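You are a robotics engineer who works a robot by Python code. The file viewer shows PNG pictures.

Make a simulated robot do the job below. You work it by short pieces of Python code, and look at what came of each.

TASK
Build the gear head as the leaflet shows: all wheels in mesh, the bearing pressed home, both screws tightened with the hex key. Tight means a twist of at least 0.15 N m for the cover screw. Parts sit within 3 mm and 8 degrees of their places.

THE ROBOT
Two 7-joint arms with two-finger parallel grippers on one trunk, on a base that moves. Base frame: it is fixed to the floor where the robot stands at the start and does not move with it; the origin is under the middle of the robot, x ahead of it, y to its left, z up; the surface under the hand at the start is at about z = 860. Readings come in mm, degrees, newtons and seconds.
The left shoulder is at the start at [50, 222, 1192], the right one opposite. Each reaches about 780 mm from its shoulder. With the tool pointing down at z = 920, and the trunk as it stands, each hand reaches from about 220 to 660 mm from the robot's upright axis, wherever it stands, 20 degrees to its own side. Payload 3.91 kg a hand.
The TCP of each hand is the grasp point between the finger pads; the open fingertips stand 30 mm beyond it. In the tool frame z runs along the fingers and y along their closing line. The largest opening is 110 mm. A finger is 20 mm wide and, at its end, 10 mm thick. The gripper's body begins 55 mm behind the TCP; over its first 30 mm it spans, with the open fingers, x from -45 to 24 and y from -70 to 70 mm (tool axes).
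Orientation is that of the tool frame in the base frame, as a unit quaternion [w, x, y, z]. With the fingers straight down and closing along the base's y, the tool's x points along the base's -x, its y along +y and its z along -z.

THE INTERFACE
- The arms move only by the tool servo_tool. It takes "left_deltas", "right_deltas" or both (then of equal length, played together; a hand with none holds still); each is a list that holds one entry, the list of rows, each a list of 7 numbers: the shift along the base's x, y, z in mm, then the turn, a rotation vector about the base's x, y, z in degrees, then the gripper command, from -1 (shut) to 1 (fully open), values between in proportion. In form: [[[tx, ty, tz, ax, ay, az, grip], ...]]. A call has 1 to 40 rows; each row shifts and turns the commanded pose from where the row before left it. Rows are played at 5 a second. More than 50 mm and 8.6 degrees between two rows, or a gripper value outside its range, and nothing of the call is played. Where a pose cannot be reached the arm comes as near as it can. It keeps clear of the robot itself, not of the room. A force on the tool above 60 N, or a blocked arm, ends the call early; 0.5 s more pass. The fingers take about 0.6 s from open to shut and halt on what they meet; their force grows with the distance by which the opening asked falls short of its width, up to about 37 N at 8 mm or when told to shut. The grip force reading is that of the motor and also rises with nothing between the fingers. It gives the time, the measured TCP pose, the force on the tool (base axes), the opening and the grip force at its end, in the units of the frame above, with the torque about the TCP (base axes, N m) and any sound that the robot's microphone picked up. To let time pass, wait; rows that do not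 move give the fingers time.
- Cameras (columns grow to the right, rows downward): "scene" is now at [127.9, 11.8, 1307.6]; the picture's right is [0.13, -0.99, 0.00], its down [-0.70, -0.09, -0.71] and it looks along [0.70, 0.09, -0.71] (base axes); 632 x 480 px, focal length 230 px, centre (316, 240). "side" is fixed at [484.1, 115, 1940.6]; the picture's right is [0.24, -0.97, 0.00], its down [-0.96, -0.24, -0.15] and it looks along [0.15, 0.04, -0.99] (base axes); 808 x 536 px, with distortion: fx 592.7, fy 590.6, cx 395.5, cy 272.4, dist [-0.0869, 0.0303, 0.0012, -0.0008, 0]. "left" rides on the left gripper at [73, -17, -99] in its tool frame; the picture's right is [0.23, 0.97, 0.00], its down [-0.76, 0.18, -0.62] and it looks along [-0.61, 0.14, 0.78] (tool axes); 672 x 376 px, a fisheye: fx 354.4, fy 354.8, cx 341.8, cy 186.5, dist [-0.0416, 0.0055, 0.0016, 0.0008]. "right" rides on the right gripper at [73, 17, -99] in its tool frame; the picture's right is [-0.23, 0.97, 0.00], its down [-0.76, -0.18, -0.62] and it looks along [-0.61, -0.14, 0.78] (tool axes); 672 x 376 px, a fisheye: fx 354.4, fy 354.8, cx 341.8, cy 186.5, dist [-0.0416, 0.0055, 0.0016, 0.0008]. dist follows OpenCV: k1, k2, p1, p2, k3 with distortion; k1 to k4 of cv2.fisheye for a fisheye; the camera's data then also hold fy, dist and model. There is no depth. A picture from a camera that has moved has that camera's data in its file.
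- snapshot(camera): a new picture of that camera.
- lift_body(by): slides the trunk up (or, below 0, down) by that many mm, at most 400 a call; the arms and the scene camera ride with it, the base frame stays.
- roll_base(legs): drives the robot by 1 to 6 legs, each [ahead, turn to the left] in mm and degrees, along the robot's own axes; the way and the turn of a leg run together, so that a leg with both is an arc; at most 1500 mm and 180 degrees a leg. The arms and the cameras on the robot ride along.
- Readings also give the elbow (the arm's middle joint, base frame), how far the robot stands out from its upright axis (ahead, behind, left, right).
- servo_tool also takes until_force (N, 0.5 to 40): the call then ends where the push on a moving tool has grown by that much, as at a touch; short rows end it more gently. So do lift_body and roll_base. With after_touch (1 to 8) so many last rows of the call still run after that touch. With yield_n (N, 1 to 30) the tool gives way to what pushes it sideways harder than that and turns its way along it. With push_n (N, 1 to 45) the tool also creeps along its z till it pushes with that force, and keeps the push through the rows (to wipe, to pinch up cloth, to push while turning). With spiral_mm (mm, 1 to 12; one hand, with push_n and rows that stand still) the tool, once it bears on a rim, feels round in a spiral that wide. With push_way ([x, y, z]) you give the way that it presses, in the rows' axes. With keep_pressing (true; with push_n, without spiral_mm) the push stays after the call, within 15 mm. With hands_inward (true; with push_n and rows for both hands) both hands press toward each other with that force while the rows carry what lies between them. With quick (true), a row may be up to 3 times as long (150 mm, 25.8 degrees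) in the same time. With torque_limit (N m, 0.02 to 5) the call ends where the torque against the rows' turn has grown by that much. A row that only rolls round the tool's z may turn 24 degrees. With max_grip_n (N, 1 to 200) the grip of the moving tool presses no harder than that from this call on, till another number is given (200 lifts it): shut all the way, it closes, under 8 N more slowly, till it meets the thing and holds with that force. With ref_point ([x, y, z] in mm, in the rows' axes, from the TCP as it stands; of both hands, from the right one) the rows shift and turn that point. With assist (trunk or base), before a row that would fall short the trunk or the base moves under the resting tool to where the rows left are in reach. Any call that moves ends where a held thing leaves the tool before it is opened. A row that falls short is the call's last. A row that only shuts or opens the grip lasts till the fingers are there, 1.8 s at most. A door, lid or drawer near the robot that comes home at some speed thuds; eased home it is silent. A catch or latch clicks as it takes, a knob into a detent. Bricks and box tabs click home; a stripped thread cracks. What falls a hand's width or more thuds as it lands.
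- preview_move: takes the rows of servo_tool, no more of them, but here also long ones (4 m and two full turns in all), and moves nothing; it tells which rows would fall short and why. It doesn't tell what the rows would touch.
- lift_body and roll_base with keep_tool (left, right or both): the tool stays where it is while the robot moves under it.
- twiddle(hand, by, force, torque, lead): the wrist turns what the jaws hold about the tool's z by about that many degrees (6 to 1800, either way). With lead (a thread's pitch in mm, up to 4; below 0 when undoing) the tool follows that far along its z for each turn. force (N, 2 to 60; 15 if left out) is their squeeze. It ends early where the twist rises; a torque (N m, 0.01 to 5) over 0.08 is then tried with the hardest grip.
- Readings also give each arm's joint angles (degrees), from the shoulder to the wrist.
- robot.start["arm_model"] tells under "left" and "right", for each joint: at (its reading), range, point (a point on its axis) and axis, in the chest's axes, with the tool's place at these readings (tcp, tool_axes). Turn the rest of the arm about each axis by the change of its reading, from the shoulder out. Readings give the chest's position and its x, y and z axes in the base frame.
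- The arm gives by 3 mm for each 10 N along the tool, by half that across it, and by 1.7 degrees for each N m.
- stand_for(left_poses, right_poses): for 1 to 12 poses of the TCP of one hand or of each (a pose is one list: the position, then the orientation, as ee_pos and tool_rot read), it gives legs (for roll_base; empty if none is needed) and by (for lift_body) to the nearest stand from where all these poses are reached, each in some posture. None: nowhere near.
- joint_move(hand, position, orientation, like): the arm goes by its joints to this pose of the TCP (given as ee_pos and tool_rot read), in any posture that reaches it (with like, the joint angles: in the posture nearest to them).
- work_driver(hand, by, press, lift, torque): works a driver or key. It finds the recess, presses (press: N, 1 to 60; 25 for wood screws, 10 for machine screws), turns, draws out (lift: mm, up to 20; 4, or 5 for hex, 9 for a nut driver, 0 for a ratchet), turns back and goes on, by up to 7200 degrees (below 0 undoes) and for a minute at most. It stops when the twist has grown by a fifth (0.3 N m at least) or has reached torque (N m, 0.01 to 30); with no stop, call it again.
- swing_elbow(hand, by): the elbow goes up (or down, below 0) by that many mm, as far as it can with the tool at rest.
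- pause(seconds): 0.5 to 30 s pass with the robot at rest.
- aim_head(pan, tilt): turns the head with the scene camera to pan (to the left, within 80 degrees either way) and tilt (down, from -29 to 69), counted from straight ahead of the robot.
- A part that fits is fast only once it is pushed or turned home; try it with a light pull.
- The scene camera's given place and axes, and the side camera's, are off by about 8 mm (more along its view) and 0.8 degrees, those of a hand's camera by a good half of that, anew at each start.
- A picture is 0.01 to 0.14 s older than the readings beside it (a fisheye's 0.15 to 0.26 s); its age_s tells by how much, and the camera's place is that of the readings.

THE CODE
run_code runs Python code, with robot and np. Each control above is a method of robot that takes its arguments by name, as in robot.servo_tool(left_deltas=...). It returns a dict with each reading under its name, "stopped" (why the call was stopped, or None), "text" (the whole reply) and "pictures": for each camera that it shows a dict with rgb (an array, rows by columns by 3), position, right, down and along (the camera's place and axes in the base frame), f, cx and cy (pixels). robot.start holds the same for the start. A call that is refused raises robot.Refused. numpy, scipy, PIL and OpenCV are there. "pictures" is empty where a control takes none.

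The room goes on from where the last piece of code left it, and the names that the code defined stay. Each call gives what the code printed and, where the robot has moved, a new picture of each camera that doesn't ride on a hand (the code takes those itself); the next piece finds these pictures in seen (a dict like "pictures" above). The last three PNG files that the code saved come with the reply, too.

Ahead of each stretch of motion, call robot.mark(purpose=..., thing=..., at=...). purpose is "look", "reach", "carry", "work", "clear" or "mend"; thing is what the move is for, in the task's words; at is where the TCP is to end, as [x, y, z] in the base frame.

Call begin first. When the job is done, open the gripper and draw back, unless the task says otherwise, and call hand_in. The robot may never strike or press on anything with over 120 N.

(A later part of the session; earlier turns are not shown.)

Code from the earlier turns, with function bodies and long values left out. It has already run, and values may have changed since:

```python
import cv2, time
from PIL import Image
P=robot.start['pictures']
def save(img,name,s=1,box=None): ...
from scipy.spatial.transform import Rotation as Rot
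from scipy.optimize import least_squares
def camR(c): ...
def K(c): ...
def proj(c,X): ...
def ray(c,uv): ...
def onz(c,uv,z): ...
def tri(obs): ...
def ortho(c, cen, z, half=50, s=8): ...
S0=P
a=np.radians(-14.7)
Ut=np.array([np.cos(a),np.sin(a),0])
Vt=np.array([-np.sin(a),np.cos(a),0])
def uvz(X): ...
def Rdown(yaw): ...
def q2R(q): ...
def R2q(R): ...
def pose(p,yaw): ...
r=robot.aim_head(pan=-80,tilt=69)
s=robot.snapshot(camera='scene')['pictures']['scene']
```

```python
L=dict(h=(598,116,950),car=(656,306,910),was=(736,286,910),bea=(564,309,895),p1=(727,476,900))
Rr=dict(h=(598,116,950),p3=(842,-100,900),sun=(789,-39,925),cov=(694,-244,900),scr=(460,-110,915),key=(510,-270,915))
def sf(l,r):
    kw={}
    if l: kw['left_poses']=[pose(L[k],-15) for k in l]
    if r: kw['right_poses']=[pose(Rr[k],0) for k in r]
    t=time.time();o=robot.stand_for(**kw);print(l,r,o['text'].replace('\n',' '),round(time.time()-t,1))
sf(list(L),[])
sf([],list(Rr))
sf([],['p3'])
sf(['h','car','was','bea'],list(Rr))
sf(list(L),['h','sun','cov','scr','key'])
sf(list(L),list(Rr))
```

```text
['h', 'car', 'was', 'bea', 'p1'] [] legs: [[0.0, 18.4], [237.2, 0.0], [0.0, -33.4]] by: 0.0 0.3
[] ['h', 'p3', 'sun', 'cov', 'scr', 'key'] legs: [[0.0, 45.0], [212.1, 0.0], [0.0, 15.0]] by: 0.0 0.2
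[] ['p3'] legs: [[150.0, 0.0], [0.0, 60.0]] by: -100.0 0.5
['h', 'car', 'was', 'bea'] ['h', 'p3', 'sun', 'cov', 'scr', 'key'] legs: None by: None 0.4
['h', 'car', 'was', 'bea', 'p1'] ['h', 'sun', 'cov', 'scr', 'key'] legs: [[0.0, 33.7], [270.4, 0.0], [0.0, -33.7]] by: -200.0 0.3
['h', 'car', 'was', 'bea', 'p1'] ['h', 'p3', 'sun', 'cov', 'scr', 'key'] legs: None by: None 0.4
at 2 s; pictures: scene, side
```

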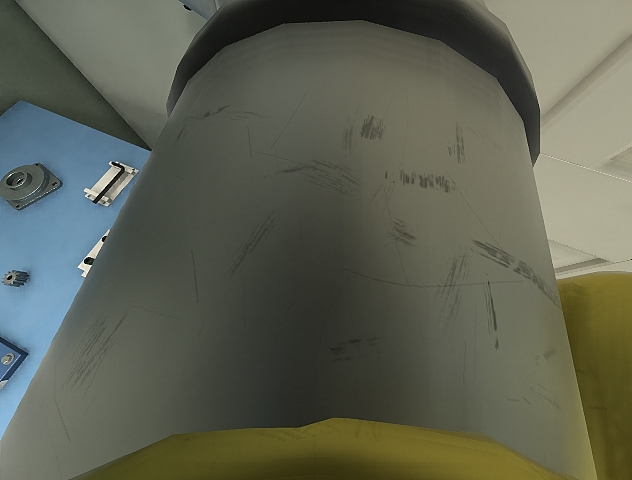

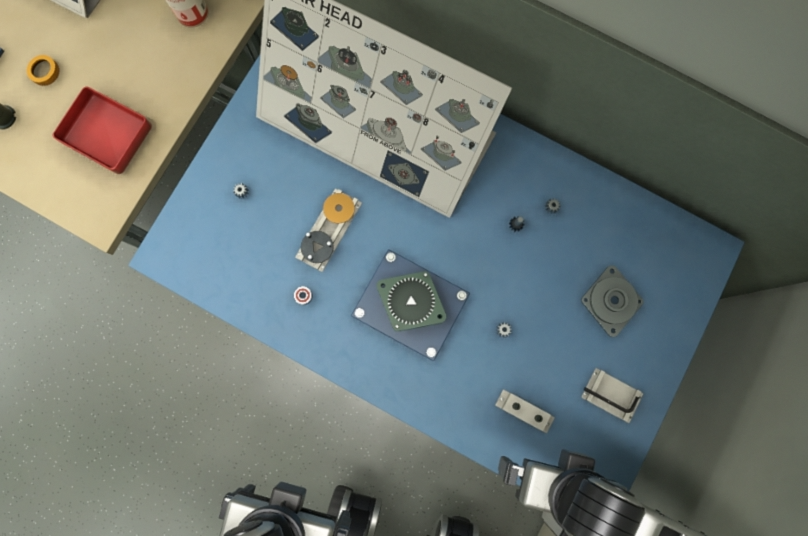

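```python
ST={k:v for k,v in robot.start.items() if k not in('pictures',)}
def upd(r):
    for k,v in r.items():
        if k!='pictures': ST[k]=v
    return r
VIEWS=[]
def snap(cam,tag=''):
    c=robot.snapshot(camera=cam)['pictures'][cam]
    c=dict(c);c['cam']=cam;c['tag']=tag
    if cam in('left','right'):
        c['p']=np.array(ST[cam+'_ee_pos'],float);c['q']=np.array(ST[cam+'_tool_rot'],float);c['open']=ST[cam+'_opening']
    c['id']=len(VIEWS);VIEWS.append(c);return c
upd(r)
snap('left','start');snap('right','start')
robot.mark(purpose='reach',thing='planet carrier',at=[458,409,1209])
upd(robot.aim_head(pan=-18,tilt=52))
r=upd(robot.roll_base(legs=[[60,47],[172,0],[50,-37]]))
print(r['text'])
a=snap('left','stand');b=snap('right','stand')
save(np.vstack([a['rgb'],b['rgb']]),'c.png',2)
np.set_printoptions(precision=4)
for c in VIEWS:
    R=q2R(c['q']);print(c['cam'],c['p'],c['q'],R.inv().apply(c['position']-c['p']),(R.inv()*Rot.from_matrix(camR(c))).as_rotvec(degrees=True))
np.set_printoptions(precision=2)
```

```text
clock: 9.3
left_ee_pos: [468.3, 390.3, 1208.1]
left_tool_rot: [-0.001, -0.068, 0.998, -0.001]
left_wrist_force: [0.3, 0.4, 0.0]
left_wrist_torque: [0.01, 0.01, -0.01]
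left_opening: 109.9
left_gripper_force: 0.0
left_joint angles: [-15.2, 132.4, 51.3, 123.8, -40.5, 88.0, -121.9]
left_elbow: [276.4, 604.3, 1394.4]
right_ee_pos: [616.9, 101.7, 1158.8]
right_tool_rot: [0.0, -0.069, 0.998, 0.001]
right_wrist_force: [-0.5, -0.8, 0.2]
right_wrist_torque: [0.02, 0.0, 0.01]
right_opening: 109.8
right_gripper_force: 0.0
right_joint angles: [96.4, 31.6, -67.1, 105.0, -77.0, 113.7, -102.8]
right_elbow: [575.6, -155.5, 1229.5]
trunk travel left (down, up): [-434.0, 48.0]
robot x, y, heading: [218.4, 162.5, 8.0]
stands out: [433.0, 293.0, 502.0, 429.0]
chest position: [216.8, 158.7, 1192.7]
chest axes: [[0.9906, 0.1366, -0.0001], [-0.1366, 0.9906, 0.0002], [0.0002, -0.0002, 1.0]]
head pan, tilt: [-18.1, 52.1]
left [ 281.1  193.5 1208.9] [0. 0. 1. 0.] [ 73.8 -16.6 -97.6] [-32.4869 -25.7952  73.6801]
right [ 387.2 -113.1 1159.4] [-0.001  0.     1.    -0.001] [ 72.4969  20.2031 -98.3958] [-27.5512 -34.4932  98.763 ]
left [ 468.3  390.3 1208.1] [-0.001 -0.068  0.998 -0.001] [ 74.0693 -18.4346 -99.0083] [-32.5179 -25.7863  73.7529]
right [ 616.9  101.7 1158.8] [ 0.    -0.069  0.998  0.001] [ 73.7798  18.4266 -99.1736] [-27.1912 -34.65    98.7778]
at 9 s; pictures: scene, side, c.png
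```

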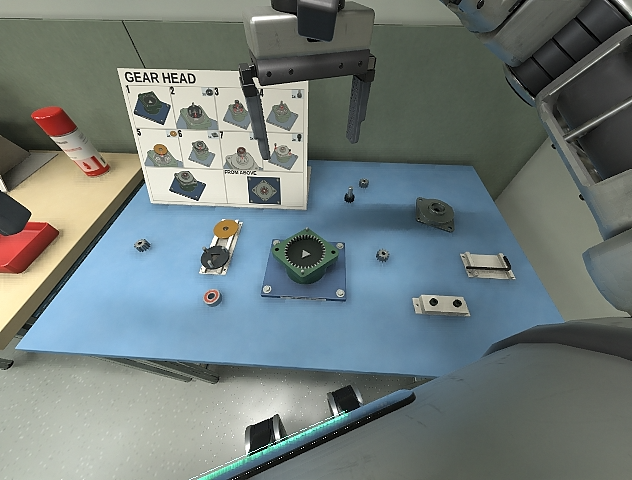

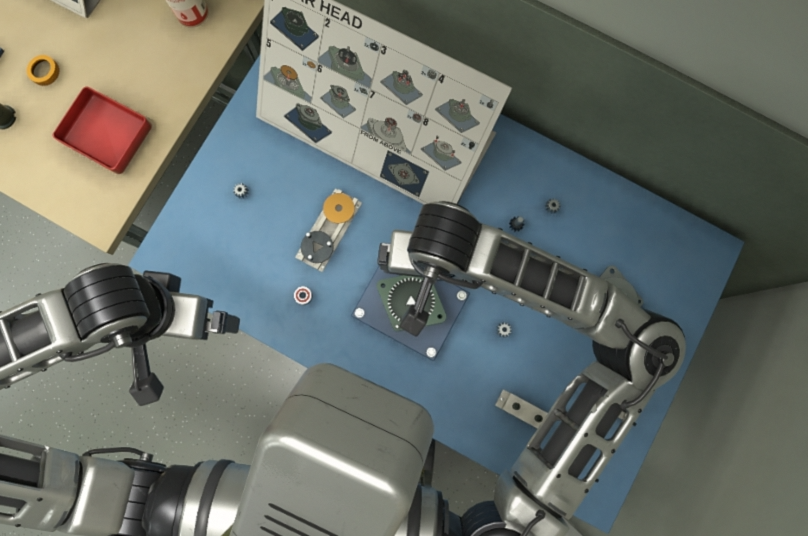

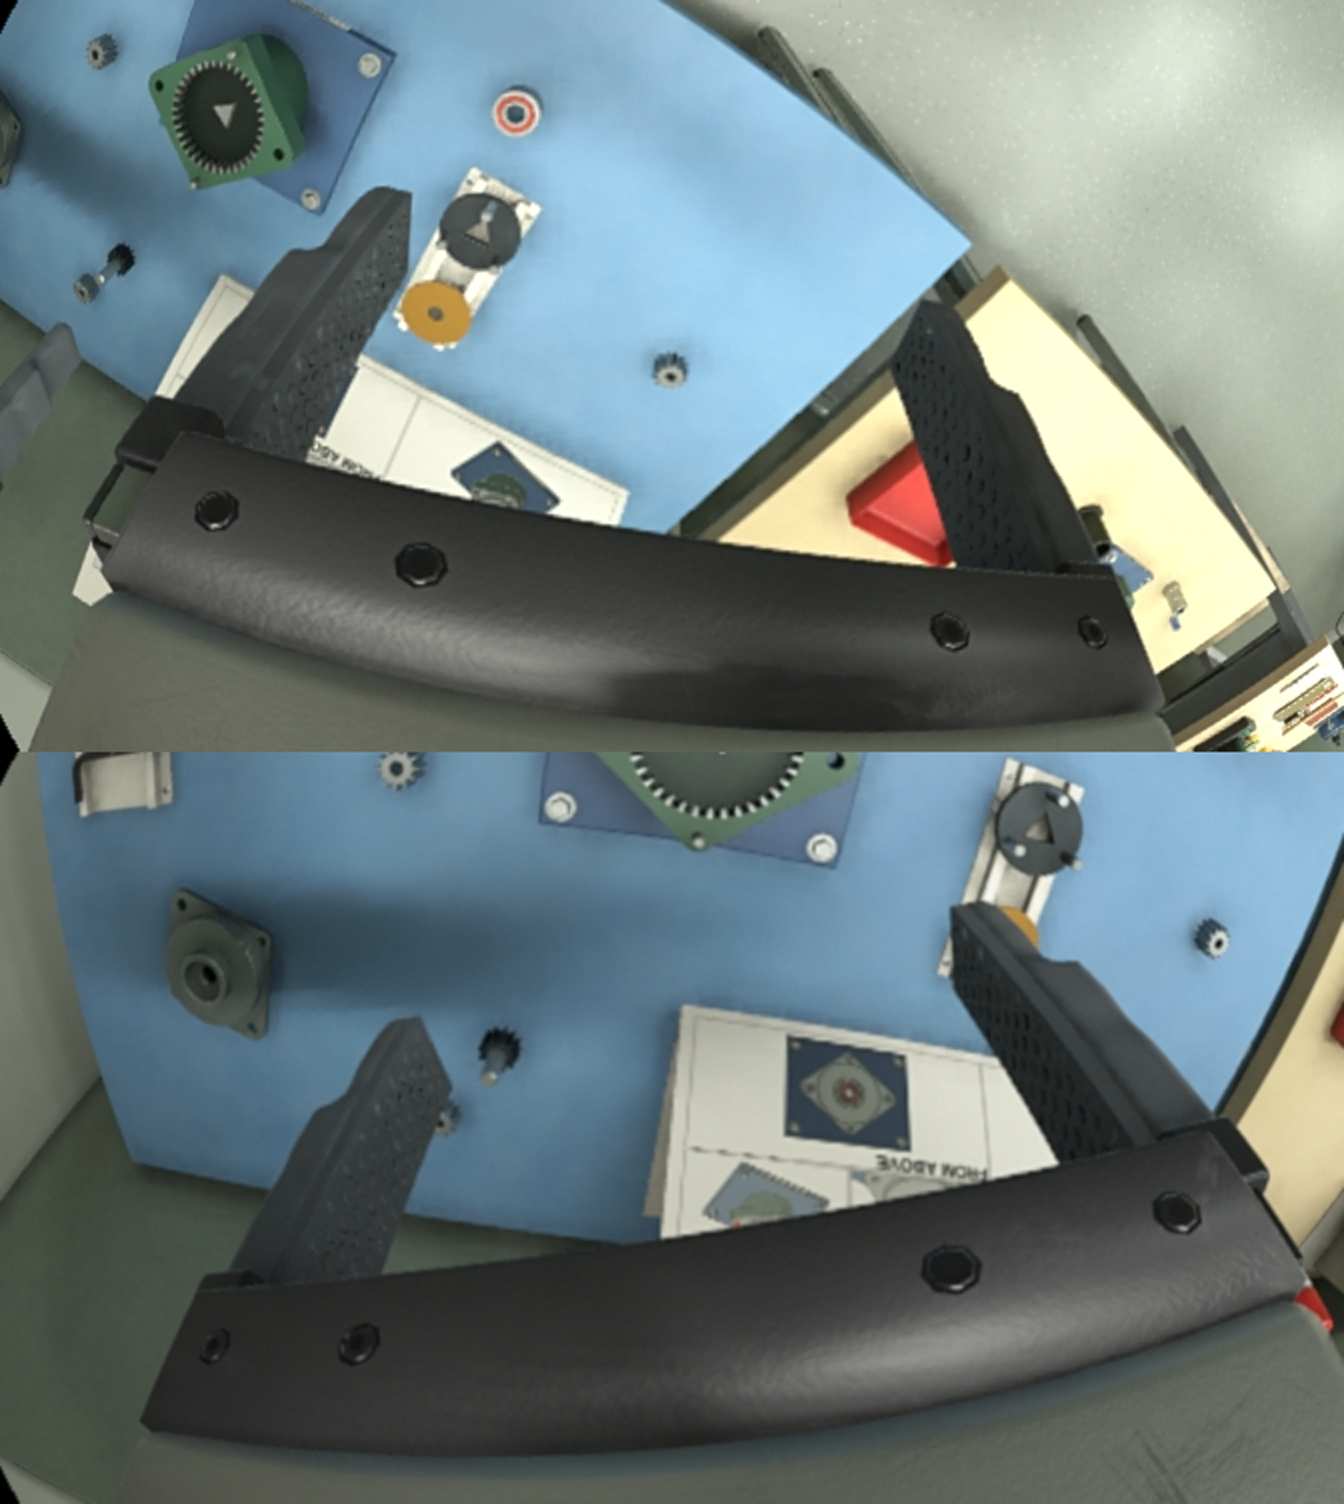

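```python
sc1=snap('scene','stand')
def px(X,Y,s,o=(0,0)): return np.array([(X+.5)/s-.5+o[0],(Y+.5)/s-.5+o[1]])
l0,r0,l1,r1=VIEWS[:4];sd=S0['side'];sc0=S0['scene']
A=lambda X,Y:(sd,px(X,Y,6,(270,175)));B=lambda X,Y:(sd,px(X,Y,6,(480,185)));C=lambda X,Y:(sc0,px(X,Y,6,(205,170)))
L0=lambda X,Y:(l0,px(X,Y,2));R0=lambda X,Y:(r0,px(X,Y-752,2));L1=lambda X,Y:(l1,px(X,Y,2));R1=lambda X,Y:(r1,px(X,Y-752,2))
OB=dict(
 bFL=[A(536,828),C(343,389),L0(613,373),R0(1172,957),L1(369,65)],
 bFR=[A(967,1064),C(648,479),L0(439,302)],
 bBL=[A(724,492),L1(310,199),R1(821,847)],
 bBR=[A(1150,722),C(736,309),R0(962,1081),R1(560,806)],
 hL=[A(678,662),C(426,225),L0(554,463),L1(279,154),R1(836,760)],
 hR=[A(1018,848),C(657,283),L0(422,411),L1(159,86)],
 dB=[A(933,598),C(583,178),L0(468,483),L1(193,185),R1(698,842)],
 dF=[A(762,908),C(484,314),L0(505,403),L1(231,55)],
 tri=[A(848,760),C(540,273),L0(491,428),L1(225,113)],
 pinN=[A(239,491),C(156,243),L1(485,219),R1(1063,801)],
 pinL=[A(228,357),C(161,193),L0(728,506),R1(1078,865)],
 pinR=[A(352,410),C(233,203),R1(1019,851)],
 was=[A(411,196),C(281,151),L1(435,313)],
 bea=[A(196,722),C(120,363),L0(743,404),R0(1269,953),L1(515,114)],
 p1=[(sd,np.array([240.5,189.5])),L0(852,550),L1(671,376),R1(1217,943)],
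 p2=[B(148,868),C(924,380),R0(838,1057),L1(97,53),R1(395,768)],
 p3=[B(443,119),C(985,87),L1(84,291)],
 sun=[B(242,207),C(887,92),R1(489,1078)],
 covN=[B(799,875),C(1337,361),R0(575,1151),R1(182,904)],
 covL=[B(633,689),C(1190,292),R0(667,1176),R1(261,941)],
 covF=[B(793,515),C(1238,214),R1(251,1027)],
 s1=[B(218,1327),C(1063,603),L0(242,215),R0(727,896)],
 s2=[B(353,1400),C(1182,636),L0(199,197),R0(647,893)],
)
for k,o in OB.items():
    X,res=tri(o);print(k,X,np.round(np.array(res),1).tolist())
save(sc1['rgb'],'a.png',7,(110,60,320,215))
save(sc1['rgb'],'b.png',8,(190,210,400,315))
save(l1['rgb'],'c.png',6,(30,0,290,190))
```

```text
bFL [548.92 204.9  881.48] [[-3.3, 3.9], [3.6, 1.1], [2.7, 0.4], [0.7, 6.5], [1.2, -0.3]]
bFR [516.94  64.23 880.3 ] [[-3.0, 1.3], [3.3, 0.3], [2.1, 2.3]]
bBL [662.39 172.87 876.97] [[-1.6, 4.2], [1.0, 0.1], [-1.6, 7.2]]
bBR [623.11  37.   880.42] [[-4.8, 4.5], [3.2, 2.2], [1.9, 5.6], [2.5, 5.6]]
hL [598.95 172.84 940.61] [[-3.5, 4.9], [3.6, 0.3], [3.1, 1.5], [-0.4, 0.4], [1.1, 6.5]]
hR [575.38  67.6  937.7 ] [[-3.4, 2.5], [3.6, 0.5], [2.2, 2.2], [0.1, 2.2]]
dB [633.74 107.97 946.8 ] [[-3.9, 4.7], [3.8, 0.4], [3.0, 1.7], [-0.0, 0.5], [1.2, 6.4]]
dF [540.82 132.62 945.92] [[-3.0, 2.6], [4.0, -0.5], [3.3, 0.7], [0.1, 1.8]]
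tri [588.95 120.28 927.16] [[-3.4, 2.6], [3.8, 0.3], [2.6, 1.9], [0.0, 2.0]]
pinN [621.77 314.08 902.8 ] [[-3.4, 4.6], [4.0, -0.9], [3.1, -0.9], [2.4, 5.2]]
pinL [661.32 328.92 898.54] [[-3.2, 4.4], [3.8, 0.2], [3.3, 1.1], [0.4, 4.9]]
pinR [655.1  290.37 899.88] [[-4.3, 3.8], [3.3, 0.4], [3.1, 5.8]]
was [727.43 292.   885.31] [[-3.6, 3.5], [3.5, -0.4], [2.6, 3.2]]
bea [554.82 310.91 881.64] [[-2.7, 3.9], [3.7, 0.3], [2.8, -0.2], [0.3, 5.7], [2.2, -0.7]]
p1 [718.22 473.3  881.92] [[-1.0, 3.6], [1.2, -0.3], [-0.2, -0.3], [-1.4, 5.7]]
p2 [581.47 -50.44 884.54] [[-5.3, 4.3], [3.4, 2.2], [1.9, 5.7], [-0.7, 0.8], [2.4, 4.8]]
p3 [830.95 -86.4  888.1 ] [[-5.9, 2.2], [3.5, 0.8], [0.2, 5.0]]
sun [778.9  -29.37 912.55] [[-5.7, 3.5], [3.6, 0.7], [3.7, 7.6]]
covN [ 628.94 -243.37  874.47] [[-6.1, 3.6], [4.6, 2.6], [2.8, 6.0], [1.8, 5.1]]
covL [ 671.95 -184.19  872.22] [[-5.5, 4.0], [4.5, 2.9], [3.2, 6.8], [2.9, 4.8]]
covF [ 734.1  -214.01  884.95] [[-7.6, 3.4], [4.8, 0.4], [2.9, 7.9]]
s1 [ 459.25 -100.4   891.14] [[-4.1, 2.4], [3.5, 2.3], [1.2, 0.8], [1.6, 8.1]]
s2 [ 448.37 -142.65  891.53] [[-4.5, 2.2], [3.7, 2.8], [0.8, 0.8], [1.9, 8.8]]
at 9 s; pictures: a.png, b.png, c.png
```

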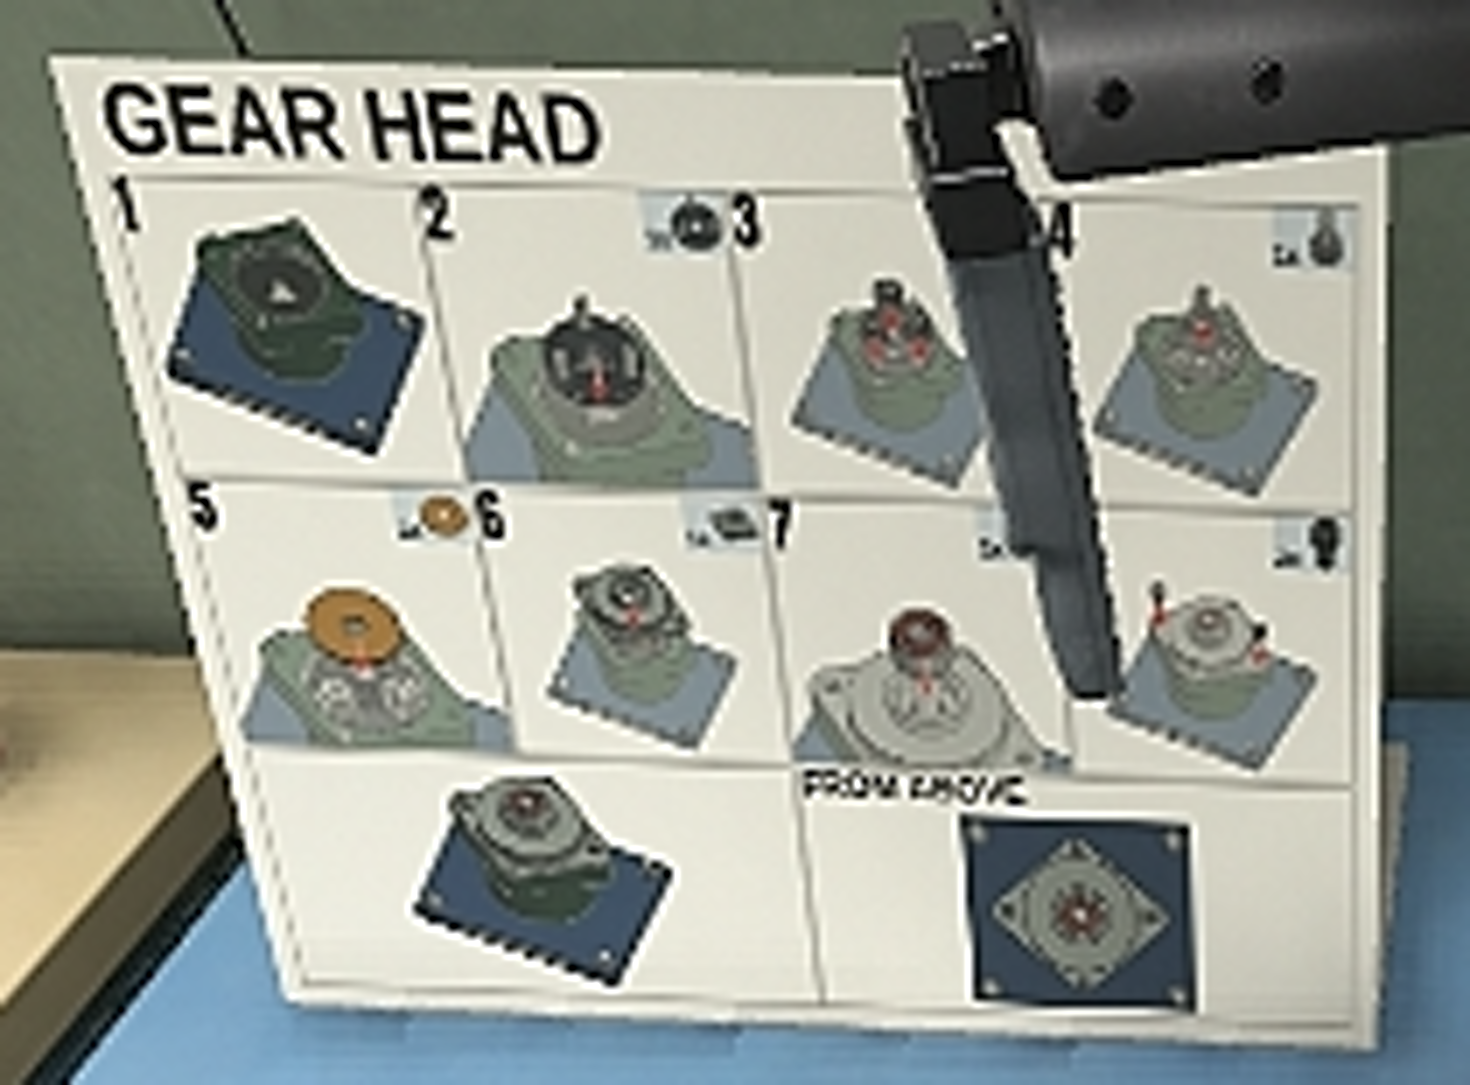

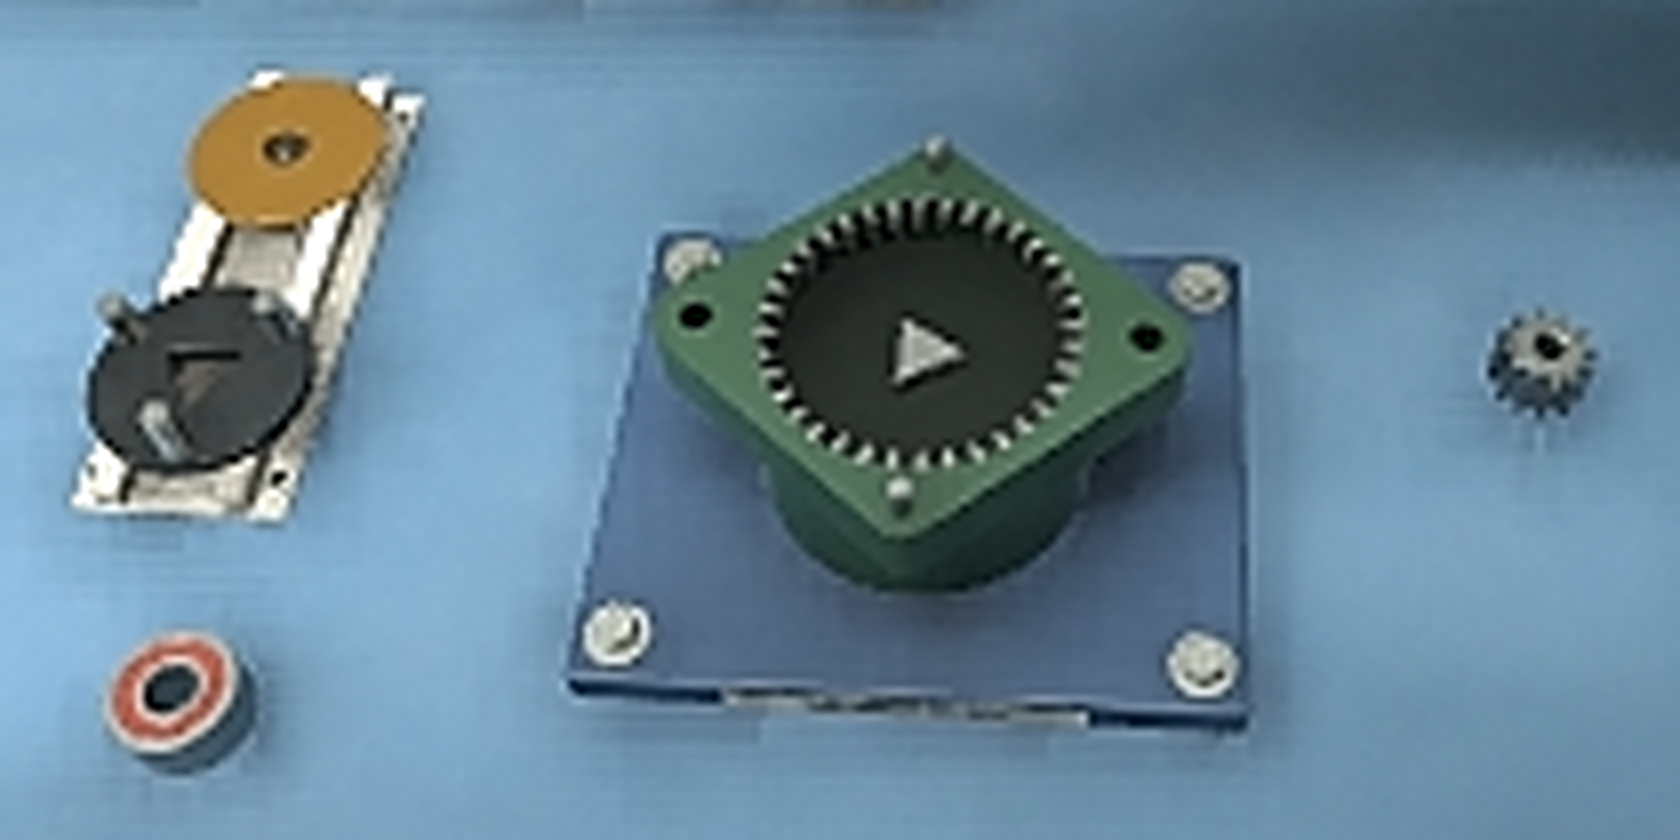

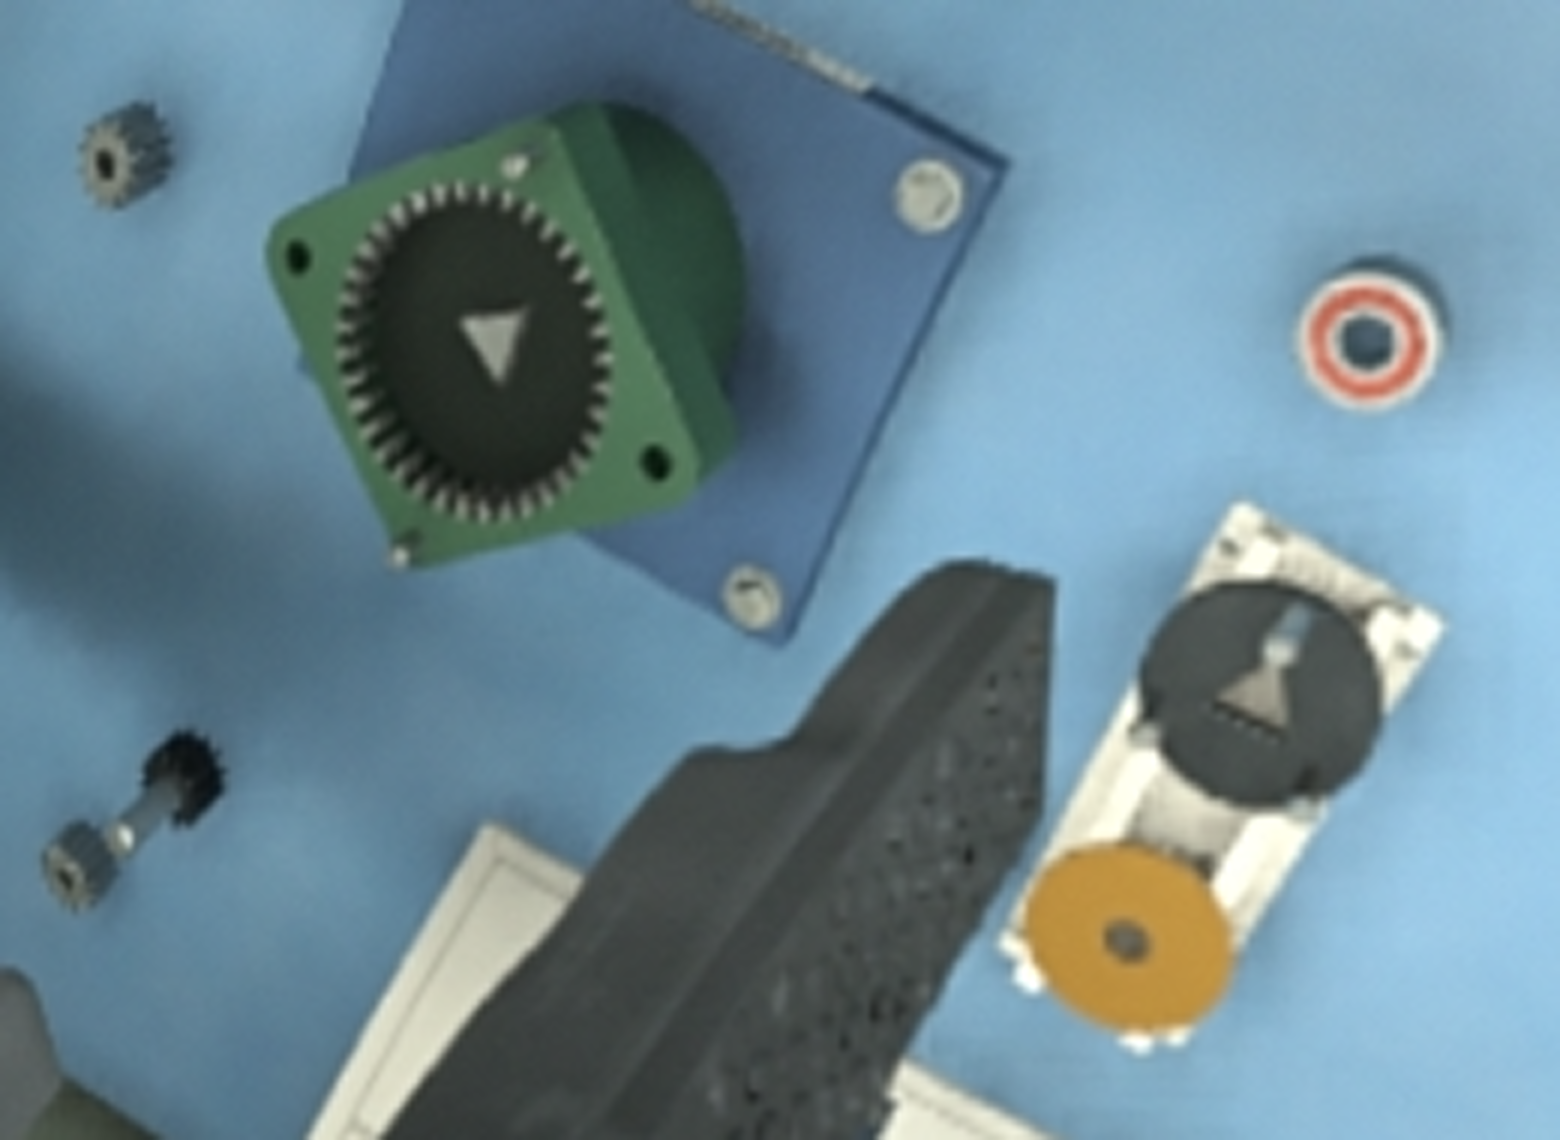

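```python
from scipy.spatial.transform import Slerp
from scipy.interpolate import PchipInterpolator
def pos(h): return np.array(ST[h+'_ee_pos'],float)
def rot(h): return q2R(ST[h+'_tool_rot'])
def ypr(R): return (R*Rdown(0).inv()).as_euler('ZYX',degrees=True)
CMD={h:dict(p=pos(h),R=rot(h),g=110.) for h in('left','right')}
def gcmd(w): return float(np.clip(w/55.-1,-1,1))
def plan(h,wps,vmax=36,wmax=7,n=None):
    # wps: list of (p,R or yaw or None,opening or None); smooth path through them
    c=CMD[h];ps=[c['p']];Rs=[c['R']];gs=[c['g']]
    for p,R,g in wps:
        ps.append(ps[-1] if p is None else np.array(p,float))
        Rs.append(Rs[-1] if R is None else (R if isinstance(R,Rot) else Rdown(R)))
        gs.append(gs[-1] if g is None else g)
    d=[max(np.linalg.norm(ps[i+1]-ps[i])/vmax,np.degrees((Rs[i+1]*Rs[i].inv()).magnitude())/wmax,.3) for i in range(len(wps))]
    T=np.r_[0,np.cumsum(d)]
    fp=PchipInterpolator(T,np.array(ps));fr=Slerp(T,Rot.concatenate(Rs))
    N=n or int(np.ceil(T[-1]))+2
    while True:
        w=np.minimum(np.minimum(np.arange(1,N+1),np.arange(N,0,-1))/3.,1);s=np.clip(np.r_[0,np.cumsum(w)]/w.sum()*T[-1],0,T[-1])
        p=fp(s);R=fr(s);g=np.interp(s,T,gs)
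        dp=np.diff(p,axis=0);dr=(R[1:]*R[:-1].inv()).as_rotvec(degrees=True)
        if np.linalg.norm(dp,axis=1).max()<49 and np.linalg.norm(dr,axis=1).max()<8.4: break
        N+=1
    rows=[[*map(float,dp[i]),*map(float,dr[i]),gcmd(g[i+1])] for i in range(N)]
    return rows,dict(p=ps[-1],R=Rs[-1],g=gs[-1])
LOG=[]
def show(r,hs):
    for h in hs:
        print(h,'p',pos(h),'cmd',CMD[h]['p'],'ypr',ypr(rot(h)),'F',ST[h+'_wrist_force'],'T',ST[h+'_wrist_torque'],'open',ST[h+'_opening'],'gf',ST[h+'_gripper_force'],'\n   q',ST[h+'_joint angles'],'elb',ST[h+'_elbow'])
    extra=[l for l in r['text'].split('\n') if not l.startswith(('left_','right_','trunk travel','robot x','stands out','chest axes','head pan'))or 'mean' in l]
    print('stopped:',r['stopped'],'|',' | '.join(extra))
def go(left=None,right=None,vmax=36,wmax=7,preview=False,**kw):
    W={h:w for h,w in(('left',left),('right',right)) if w}
    pl={h:plan(h,w,vmax,wmax) for h,w in W.items()};N=max(len(v[0]) for v in pl.values())
    pl={h:plan(h,w,vmax,wmax,N) for h,w in W.items()}
    args={h+'_deltas':[v[0]] for h,v in pl.items()}
    if preview:
        r=robot.preview_move(**args);print('preview',N,r['text']);return r
    r=upd(robot.servo_tool(**args,**kw))
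    for h,v in pl.items():
        CMD[h]=v[1]
        if r['stopped']: CMD[h]['p']=pos(h);CMD[h]['R']=rot(h)
    LOG.append({k:v for k,v in r.items() if k!='pictures'});show(r,W);return r
def rows(h,rw,**kw):
    rw=[[float(x) for x in a[:6]]+[gcmd(a[6] if len(a)>6 else CMD[h]['g'])] for a in rw]
    r=upd(robot.servo_tool(**{h+'_deltas':[rw]},**kw));c=CMD[h]
    for a in rw: c['p']=c['p']+np.array(a[:3]);c['R']=Rot.from_rotvec(a[3:6],degrees=True)*c['R']
    c['g']=(rw[-1][6]+1)*55
    if r['stopped'] or 'push_n' in kw or 'yield_n' in kw: c['p']=pos(h);c['R']=rot(h)
    LOG.append({k:v for k,v in r.items() if k!='pictures'});show(r,[h]);return r
def rel(c):
    R=q2R(c['q']);print(c['id'],c['cam'],'cam in tool',R.inv().apply(c['position']-c['p']),(R.inv()*Rot.from_matrix(camR(c))).as_rotvec(degrees=True))
Lw=[((610,318,1040),-8,70)];Rw=[((575,30,1065),0,46)]
go(Lw,Rw,preview=True)
```

```text
preview 9 left hand would fall short: row 9 (row 9: joint 1, 2 at its end (1 is at the shoulder); short by 13.0 mm and 1.0 degrees; another posture of the arm reaches the last pose; with assist the robot looks for a place from which the rows are in reach)
at 9 s; pictures: scene, side
```

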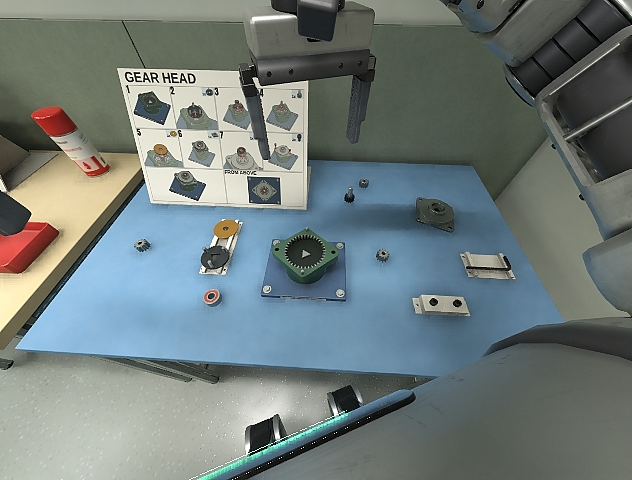

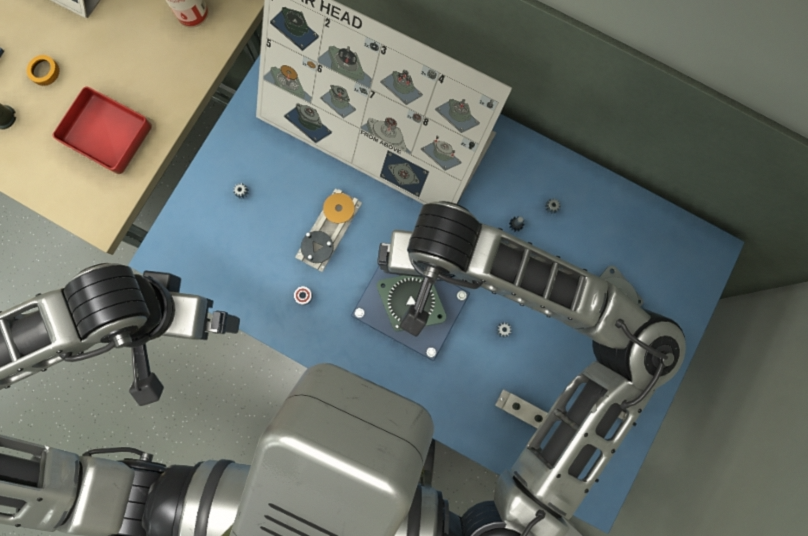

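```python
AM=robot.start['arm_model']
def fk(h,q,chest=None):
    m=AM[h];R=np.eye(3);t=np.zeros(3);pts=[]
    for i in range(7):
        p=np.array(m['point'][i]);ax=np.array(m['axis'][i]);ax=ax/np.linalg.norm(ax)
        pts.append(R@p+t)
        Ri=cv2.Rodrigues(ax*np.radians(q[i]-m['at'][i]))[0]
        t=R@(p-Ri@p)+t;R=R@Ri
    Cp,CR=chest if chest else (np.array(ST['chest position']),np.array(ST['chest axes']).T)
    return Cp+CR@(R@np.array(m['tcp'])+t),CR@R@np.array(m['tool_axes']).T,np.array(pts)@CR.T+Cp
def ik(h,p,R,q0,ez=None,chest=None):
    R=R if isinstance(R,Rot) else Rdown(R);rg=np.array(AM[h]['range']);q0=np.clip(np.array(q0,float),rg[:,0]+.1,rg[:,1]-.1)
    def f(q):
        a,b,pts=fk(h,q,chest)
        return np.r_[a-p,3*(Rot.from_matrix(b)*R.inv()).as_rotvec(degrees=True),0.003*(q-q0),0 if ez is None else .05*(pts[3,2]-ez)]
    s=least_squares(f,q0,bounds=(rg[:,0],rg[:,1]))
    return s.x,np.linalg.norm(s.fun[:6]),fk(h,s.x,chest)[2][3]
for h in('left','right'):
    a,b,pts=fk(h,ST[h+'_joint angles']);print(a,pos(h),ypr(Rot.from_matrix(b)))
rng=np.random.default_rng(0)
for h,p,y,ez in[('left',(610,318,1040),-8,1230),('right',(575,30,1065),0,1220)]:
    rg=np.array(AM[h]['range']);sol=set()
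    for i in range(25):
        q,e,el=ik(h,p,y,rng.uniform(rg[:,0],rg[:,1]),ez)
        if e<.5 and abs(el[2]-ez)<5: sol.add(tuple(np.round(q/5).astype(int)*5))
    print(h,[list(map(int,s)) for s in sol])
```

```text
[ 468.66  388.93 1209.03] [ 468.3  390.3 1208.1] [7.89 0.11 0.02]
[ 615.75  101.21 1159.28] [ 616.9  101.7 1158.8] [ 7.9   0.05 -0.05]
left [[100, 35, -95, 105, -85, 90, -125], [100, 35, -95, 105, 95, -90, 55]]
right [[95, 55, -85, 125, -80, 95, -95], [100, 55, -85, 125, -80, 95, -95], [95, 55, -85, 125, 100, -95, 85], [100, 55, -85, 125, 100, -95, 85]]
at 9 s; pictures: none, as the robot has not moved
```

```python
qg,e,el=ik('left',(610,318,1040),-8,[100,35,-95,105,-85,90,-125],1230)
q0=np.array(ST['left_joint angles'])
ok=True
for s in np.linspace(0,1,7):
    a,b,pts=fk('left',q0+s*(qg-q0));print(a,pts[3],b[:,2]);ok&=a[0]<720 and a[2]>1000
if ok:
    robot.mark(purpose='reach',thing='planet wheel',at=[575,30,1065])
    go(None,Rw)
    robot.mark(purpose='reach',thing='planet carrier',at=[610,318,1040])
    r=upd(robot.joint_move(hand='left',position=[610,318,1040],orientation=R2q(Rdown(-8)),like=[float(x) for x in qg]))
    CMD['left']['p']=np.array([610,318,1040.]);CMD['left']['R']=Rdown(-8);show(r,['left','right'])
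    a=snap('left');b=snap('right');rel(a);rel(b)
    save(np.vstack([a['rgb'],b['rgb']]),'c.png',2)
```

```text
[ 468.66  388.93 1209.03] [ 274.51  602.16 1394.26] [-0.  0. -1.]
[ 481.35  479.64 1210.07] [ 208.56  647.79 1332.37] [ 0.14 -0.16 -0.98]
[ 493.35  524.94 1170.58] [ 194.7   675.96 1247.36] [ 0.21 -0.35 -0.91]
[ 526.68  506.23 1118.06] [ 237.27  683.31 1173.68] [ 0.17 -0.51 -0.84]
[ 566.61  436.85 1080.33] [ 318.43  667.65 1141.31] [ 0.05 -0.54 -0.84]
[ 591.72  358.06 1057.01] [ 406.11  628.83 1162.95] [-0.05 -0.37 -0.93]
[ 610.  318. 1040.] [ 468.01  569.35 1230.  ] [-0.  0. -1.]
right p [ 572.6   30.2 1065.3] cmd [ 575.   30. 1065.] ypr [0.   0.11 0.  ] F [-0.2, -0.4, -0.3] T [0.02, 0.0, 0.0] open 46.2 gf 0.0 
   q [95.5, 52.8, -82.3, 127.2, -79.8, 97.5, -96.8] elb [520.1, -249.6, 1216.1]
stopped: None | clock: 10.8 | right joints allow a turn about the tool's z of: [270.0, -70.0] | chest position: [216.7, 158.9, 1192.4]
left p [ 610.7  319.  1038.5] cmd [ 610.  318. 1040.] ypr [-7.91 -0.02 -0.34] F [-0.9, 0.5, -0.6] T [-0.01, -0.04, -0.04] open 109.9 gf 0.0 
   q [97.0, 34.2, -91.1, 106.6, -83.5, 90.9, -123.3] elb [469.9, 568.3, 1218.6]
right p [ 573.6   30.1 1064.7] cmd [ 575.   30. 1065.] ypr [0.   0.23 0.  ] F [-0.1, -0.1, -0.4] T [0.02, 0.02, -0.02] open 46.2 gf 0.0 
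   q [95.4, 52.9, -81.9, 127.1, -79.7, 97.9, -97.0] elb [521.1, -252.4, 1210.8]
stopped: None | clock: 15.2 | chest position: [216.6, 159.1, 1191.1]
5 left cam in tool [ 74.16 -17.36 -99.03] [-32.55 -25.61  73.7 ]
6 right cam in tool [ 73.19  18.7  -97.91] [-27.43 -34.51  98.84]
at 15 s; pictures: scene, side, c.png
```

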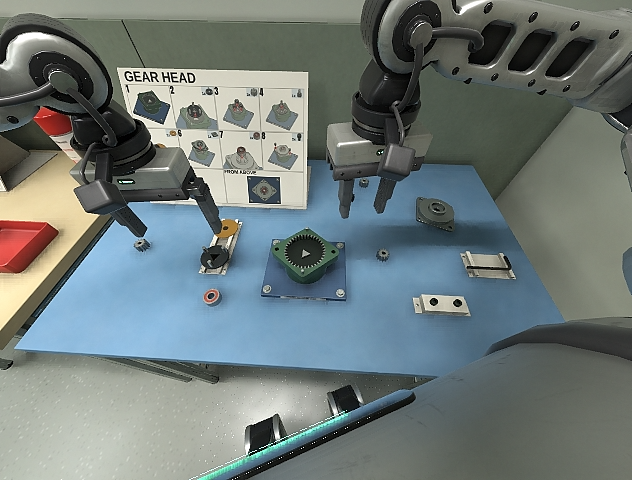

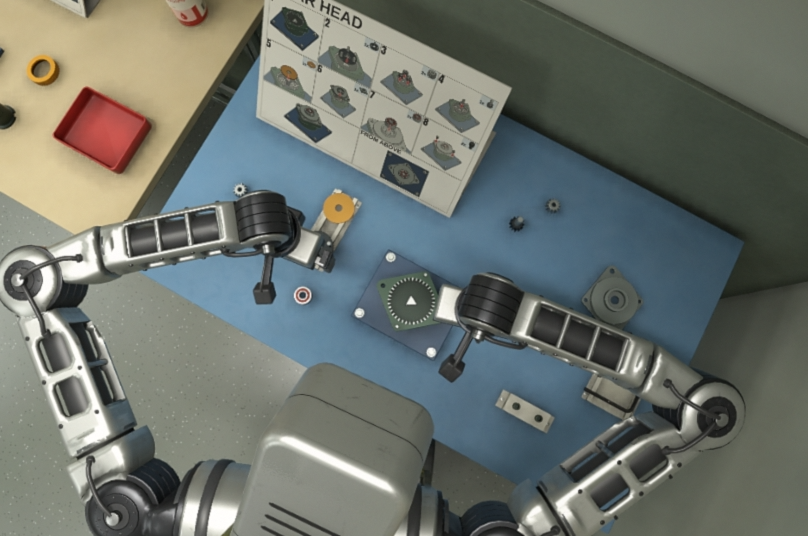

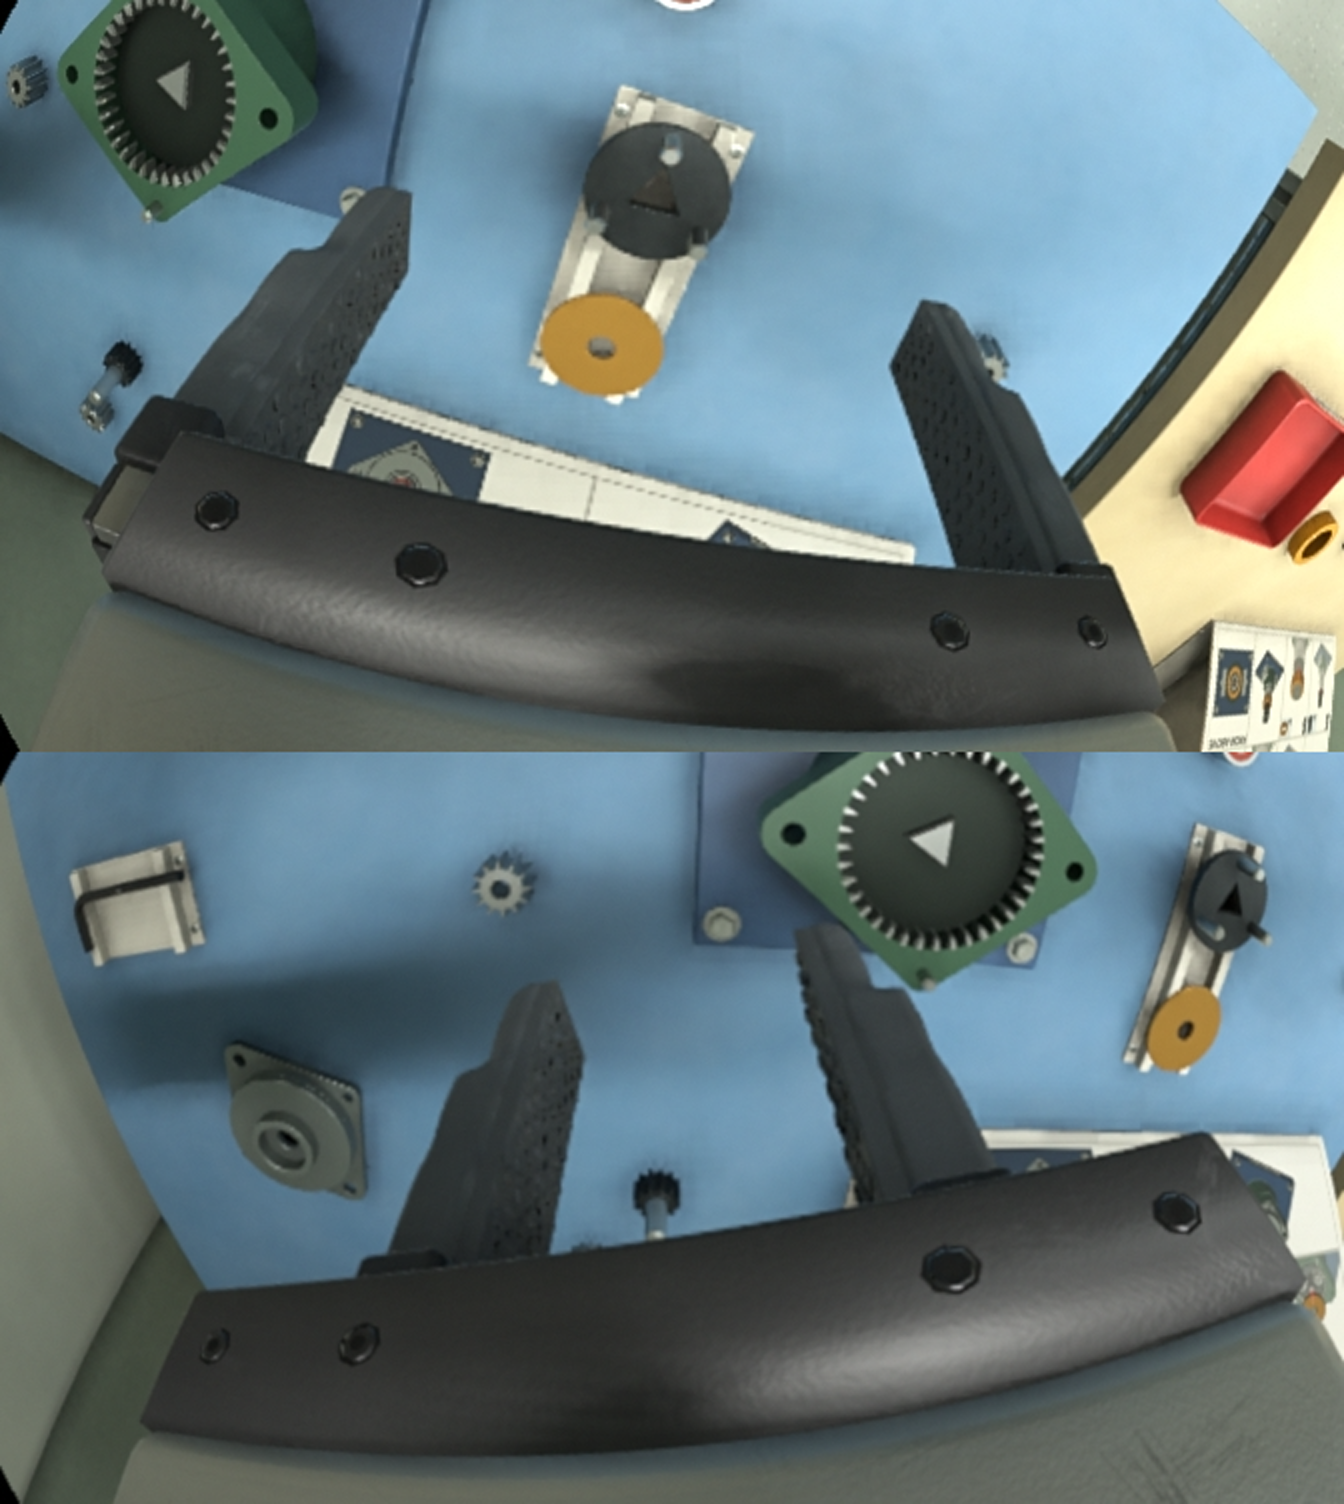

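```python
def crop(c,uv,half=20,s=8,marks=None,label=''):
    # subpixel crop centred on integer pixel, with ticks
    u,v=int(round(uv[0])),int(round(uv[1]));n=2*half*s
    g=(np.arange(n)+.5)/s-half
    U,V=np.meshgrid((g+u).astype(np.float32),(g+v).astype(np.float32))
    im=cv2.remap(c['rgb'],U,V,cv2.INTER_CUBIC)
    if marks is not None:
        for m in np.atleast_2d(marks):
            cv2.circle(im,(int((m[0]-u+half)*s),int((m[1]-v+half)*s)),1,(255,0,0),-1)
    cv2.putText(im,f'{label} {u},{v}',(3,14),0,.5,(255,255,0),1)
    return im
def sheet(ims,name,w=4):
    ims=list(ims)
    while len(ims)%w: ims.append(np.zeros_like(ims[0]))
    Image.fromarray(np.vstack([np.hstack(ims[i:i+w]) for i in range(0,len(ims),w)])).save(name)
def toolcam(h):
    cs=[c for c in VIEWS if c['cam']==h]
    t=np.mean([q2R(c['q']).inv().apply(c['position']-c['p']) for c in cs],0)
    R=Rot.concatenate([q2R(c['q']).inv()*Rot.from_matrix(camR(c)) for c in cs]).mean()
    return t,R
def withpose(c,t,R):
    d=dict(c);M=R.as_matrix() if isinstance(R,Rot) else R
    d['position']=np.array(t);d['right'],d['down'],d['along']=M.T;return d
ims=[]
for c in (VIEWS[5],VIEWS[1],VIEWS[6]):
    ct=withpose(c,*toolcam(c['cam']));o=c['open']/2
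    for sg in(-1,1):
        p=proj(ct,[[10,sg*o,30],[-10,sg*o,30],[10,sg*(o+10),30],[10,sg*o,0],[-10,sg*o,0]]);print(p.ravel())
        ims.append(crop(c,p[:2].mean(0)+[0,8],36,7,p))
sheet(ims,'a.png',3)
save(VIEWS[6]['rgb'],'b.png',5,(340,0,650,170))
save(VIEWS[5]['rgb'],'c.png',7,(255,35,390,210))
```

```text
[216.46  93.37 214.35 134.42 194.37  90.14 190.77 129.45 191.83 175.53]
[466.97 145.2  450.03 179.82 485.28 150.1  488.32 187.27 466.36 224.28]
[212.61 144.35 229.69 178.98 194.47 149.28 190.7  186.25 212.85 223.3 ]
[462.98  92.01 465.39 133.31 485.29  88.74 488.15 127.99 487.51 174.47]
[277.94 127.92 292.25 165.82 256.21 133.16 265.27 169.96 283.73 211.36]
[387.45 104.8  394.93 145.85 411.71 100.41 397.44 143.87 404.84 189.9 ]
at 15 s; pictures: a.png, b.png, c.png
```

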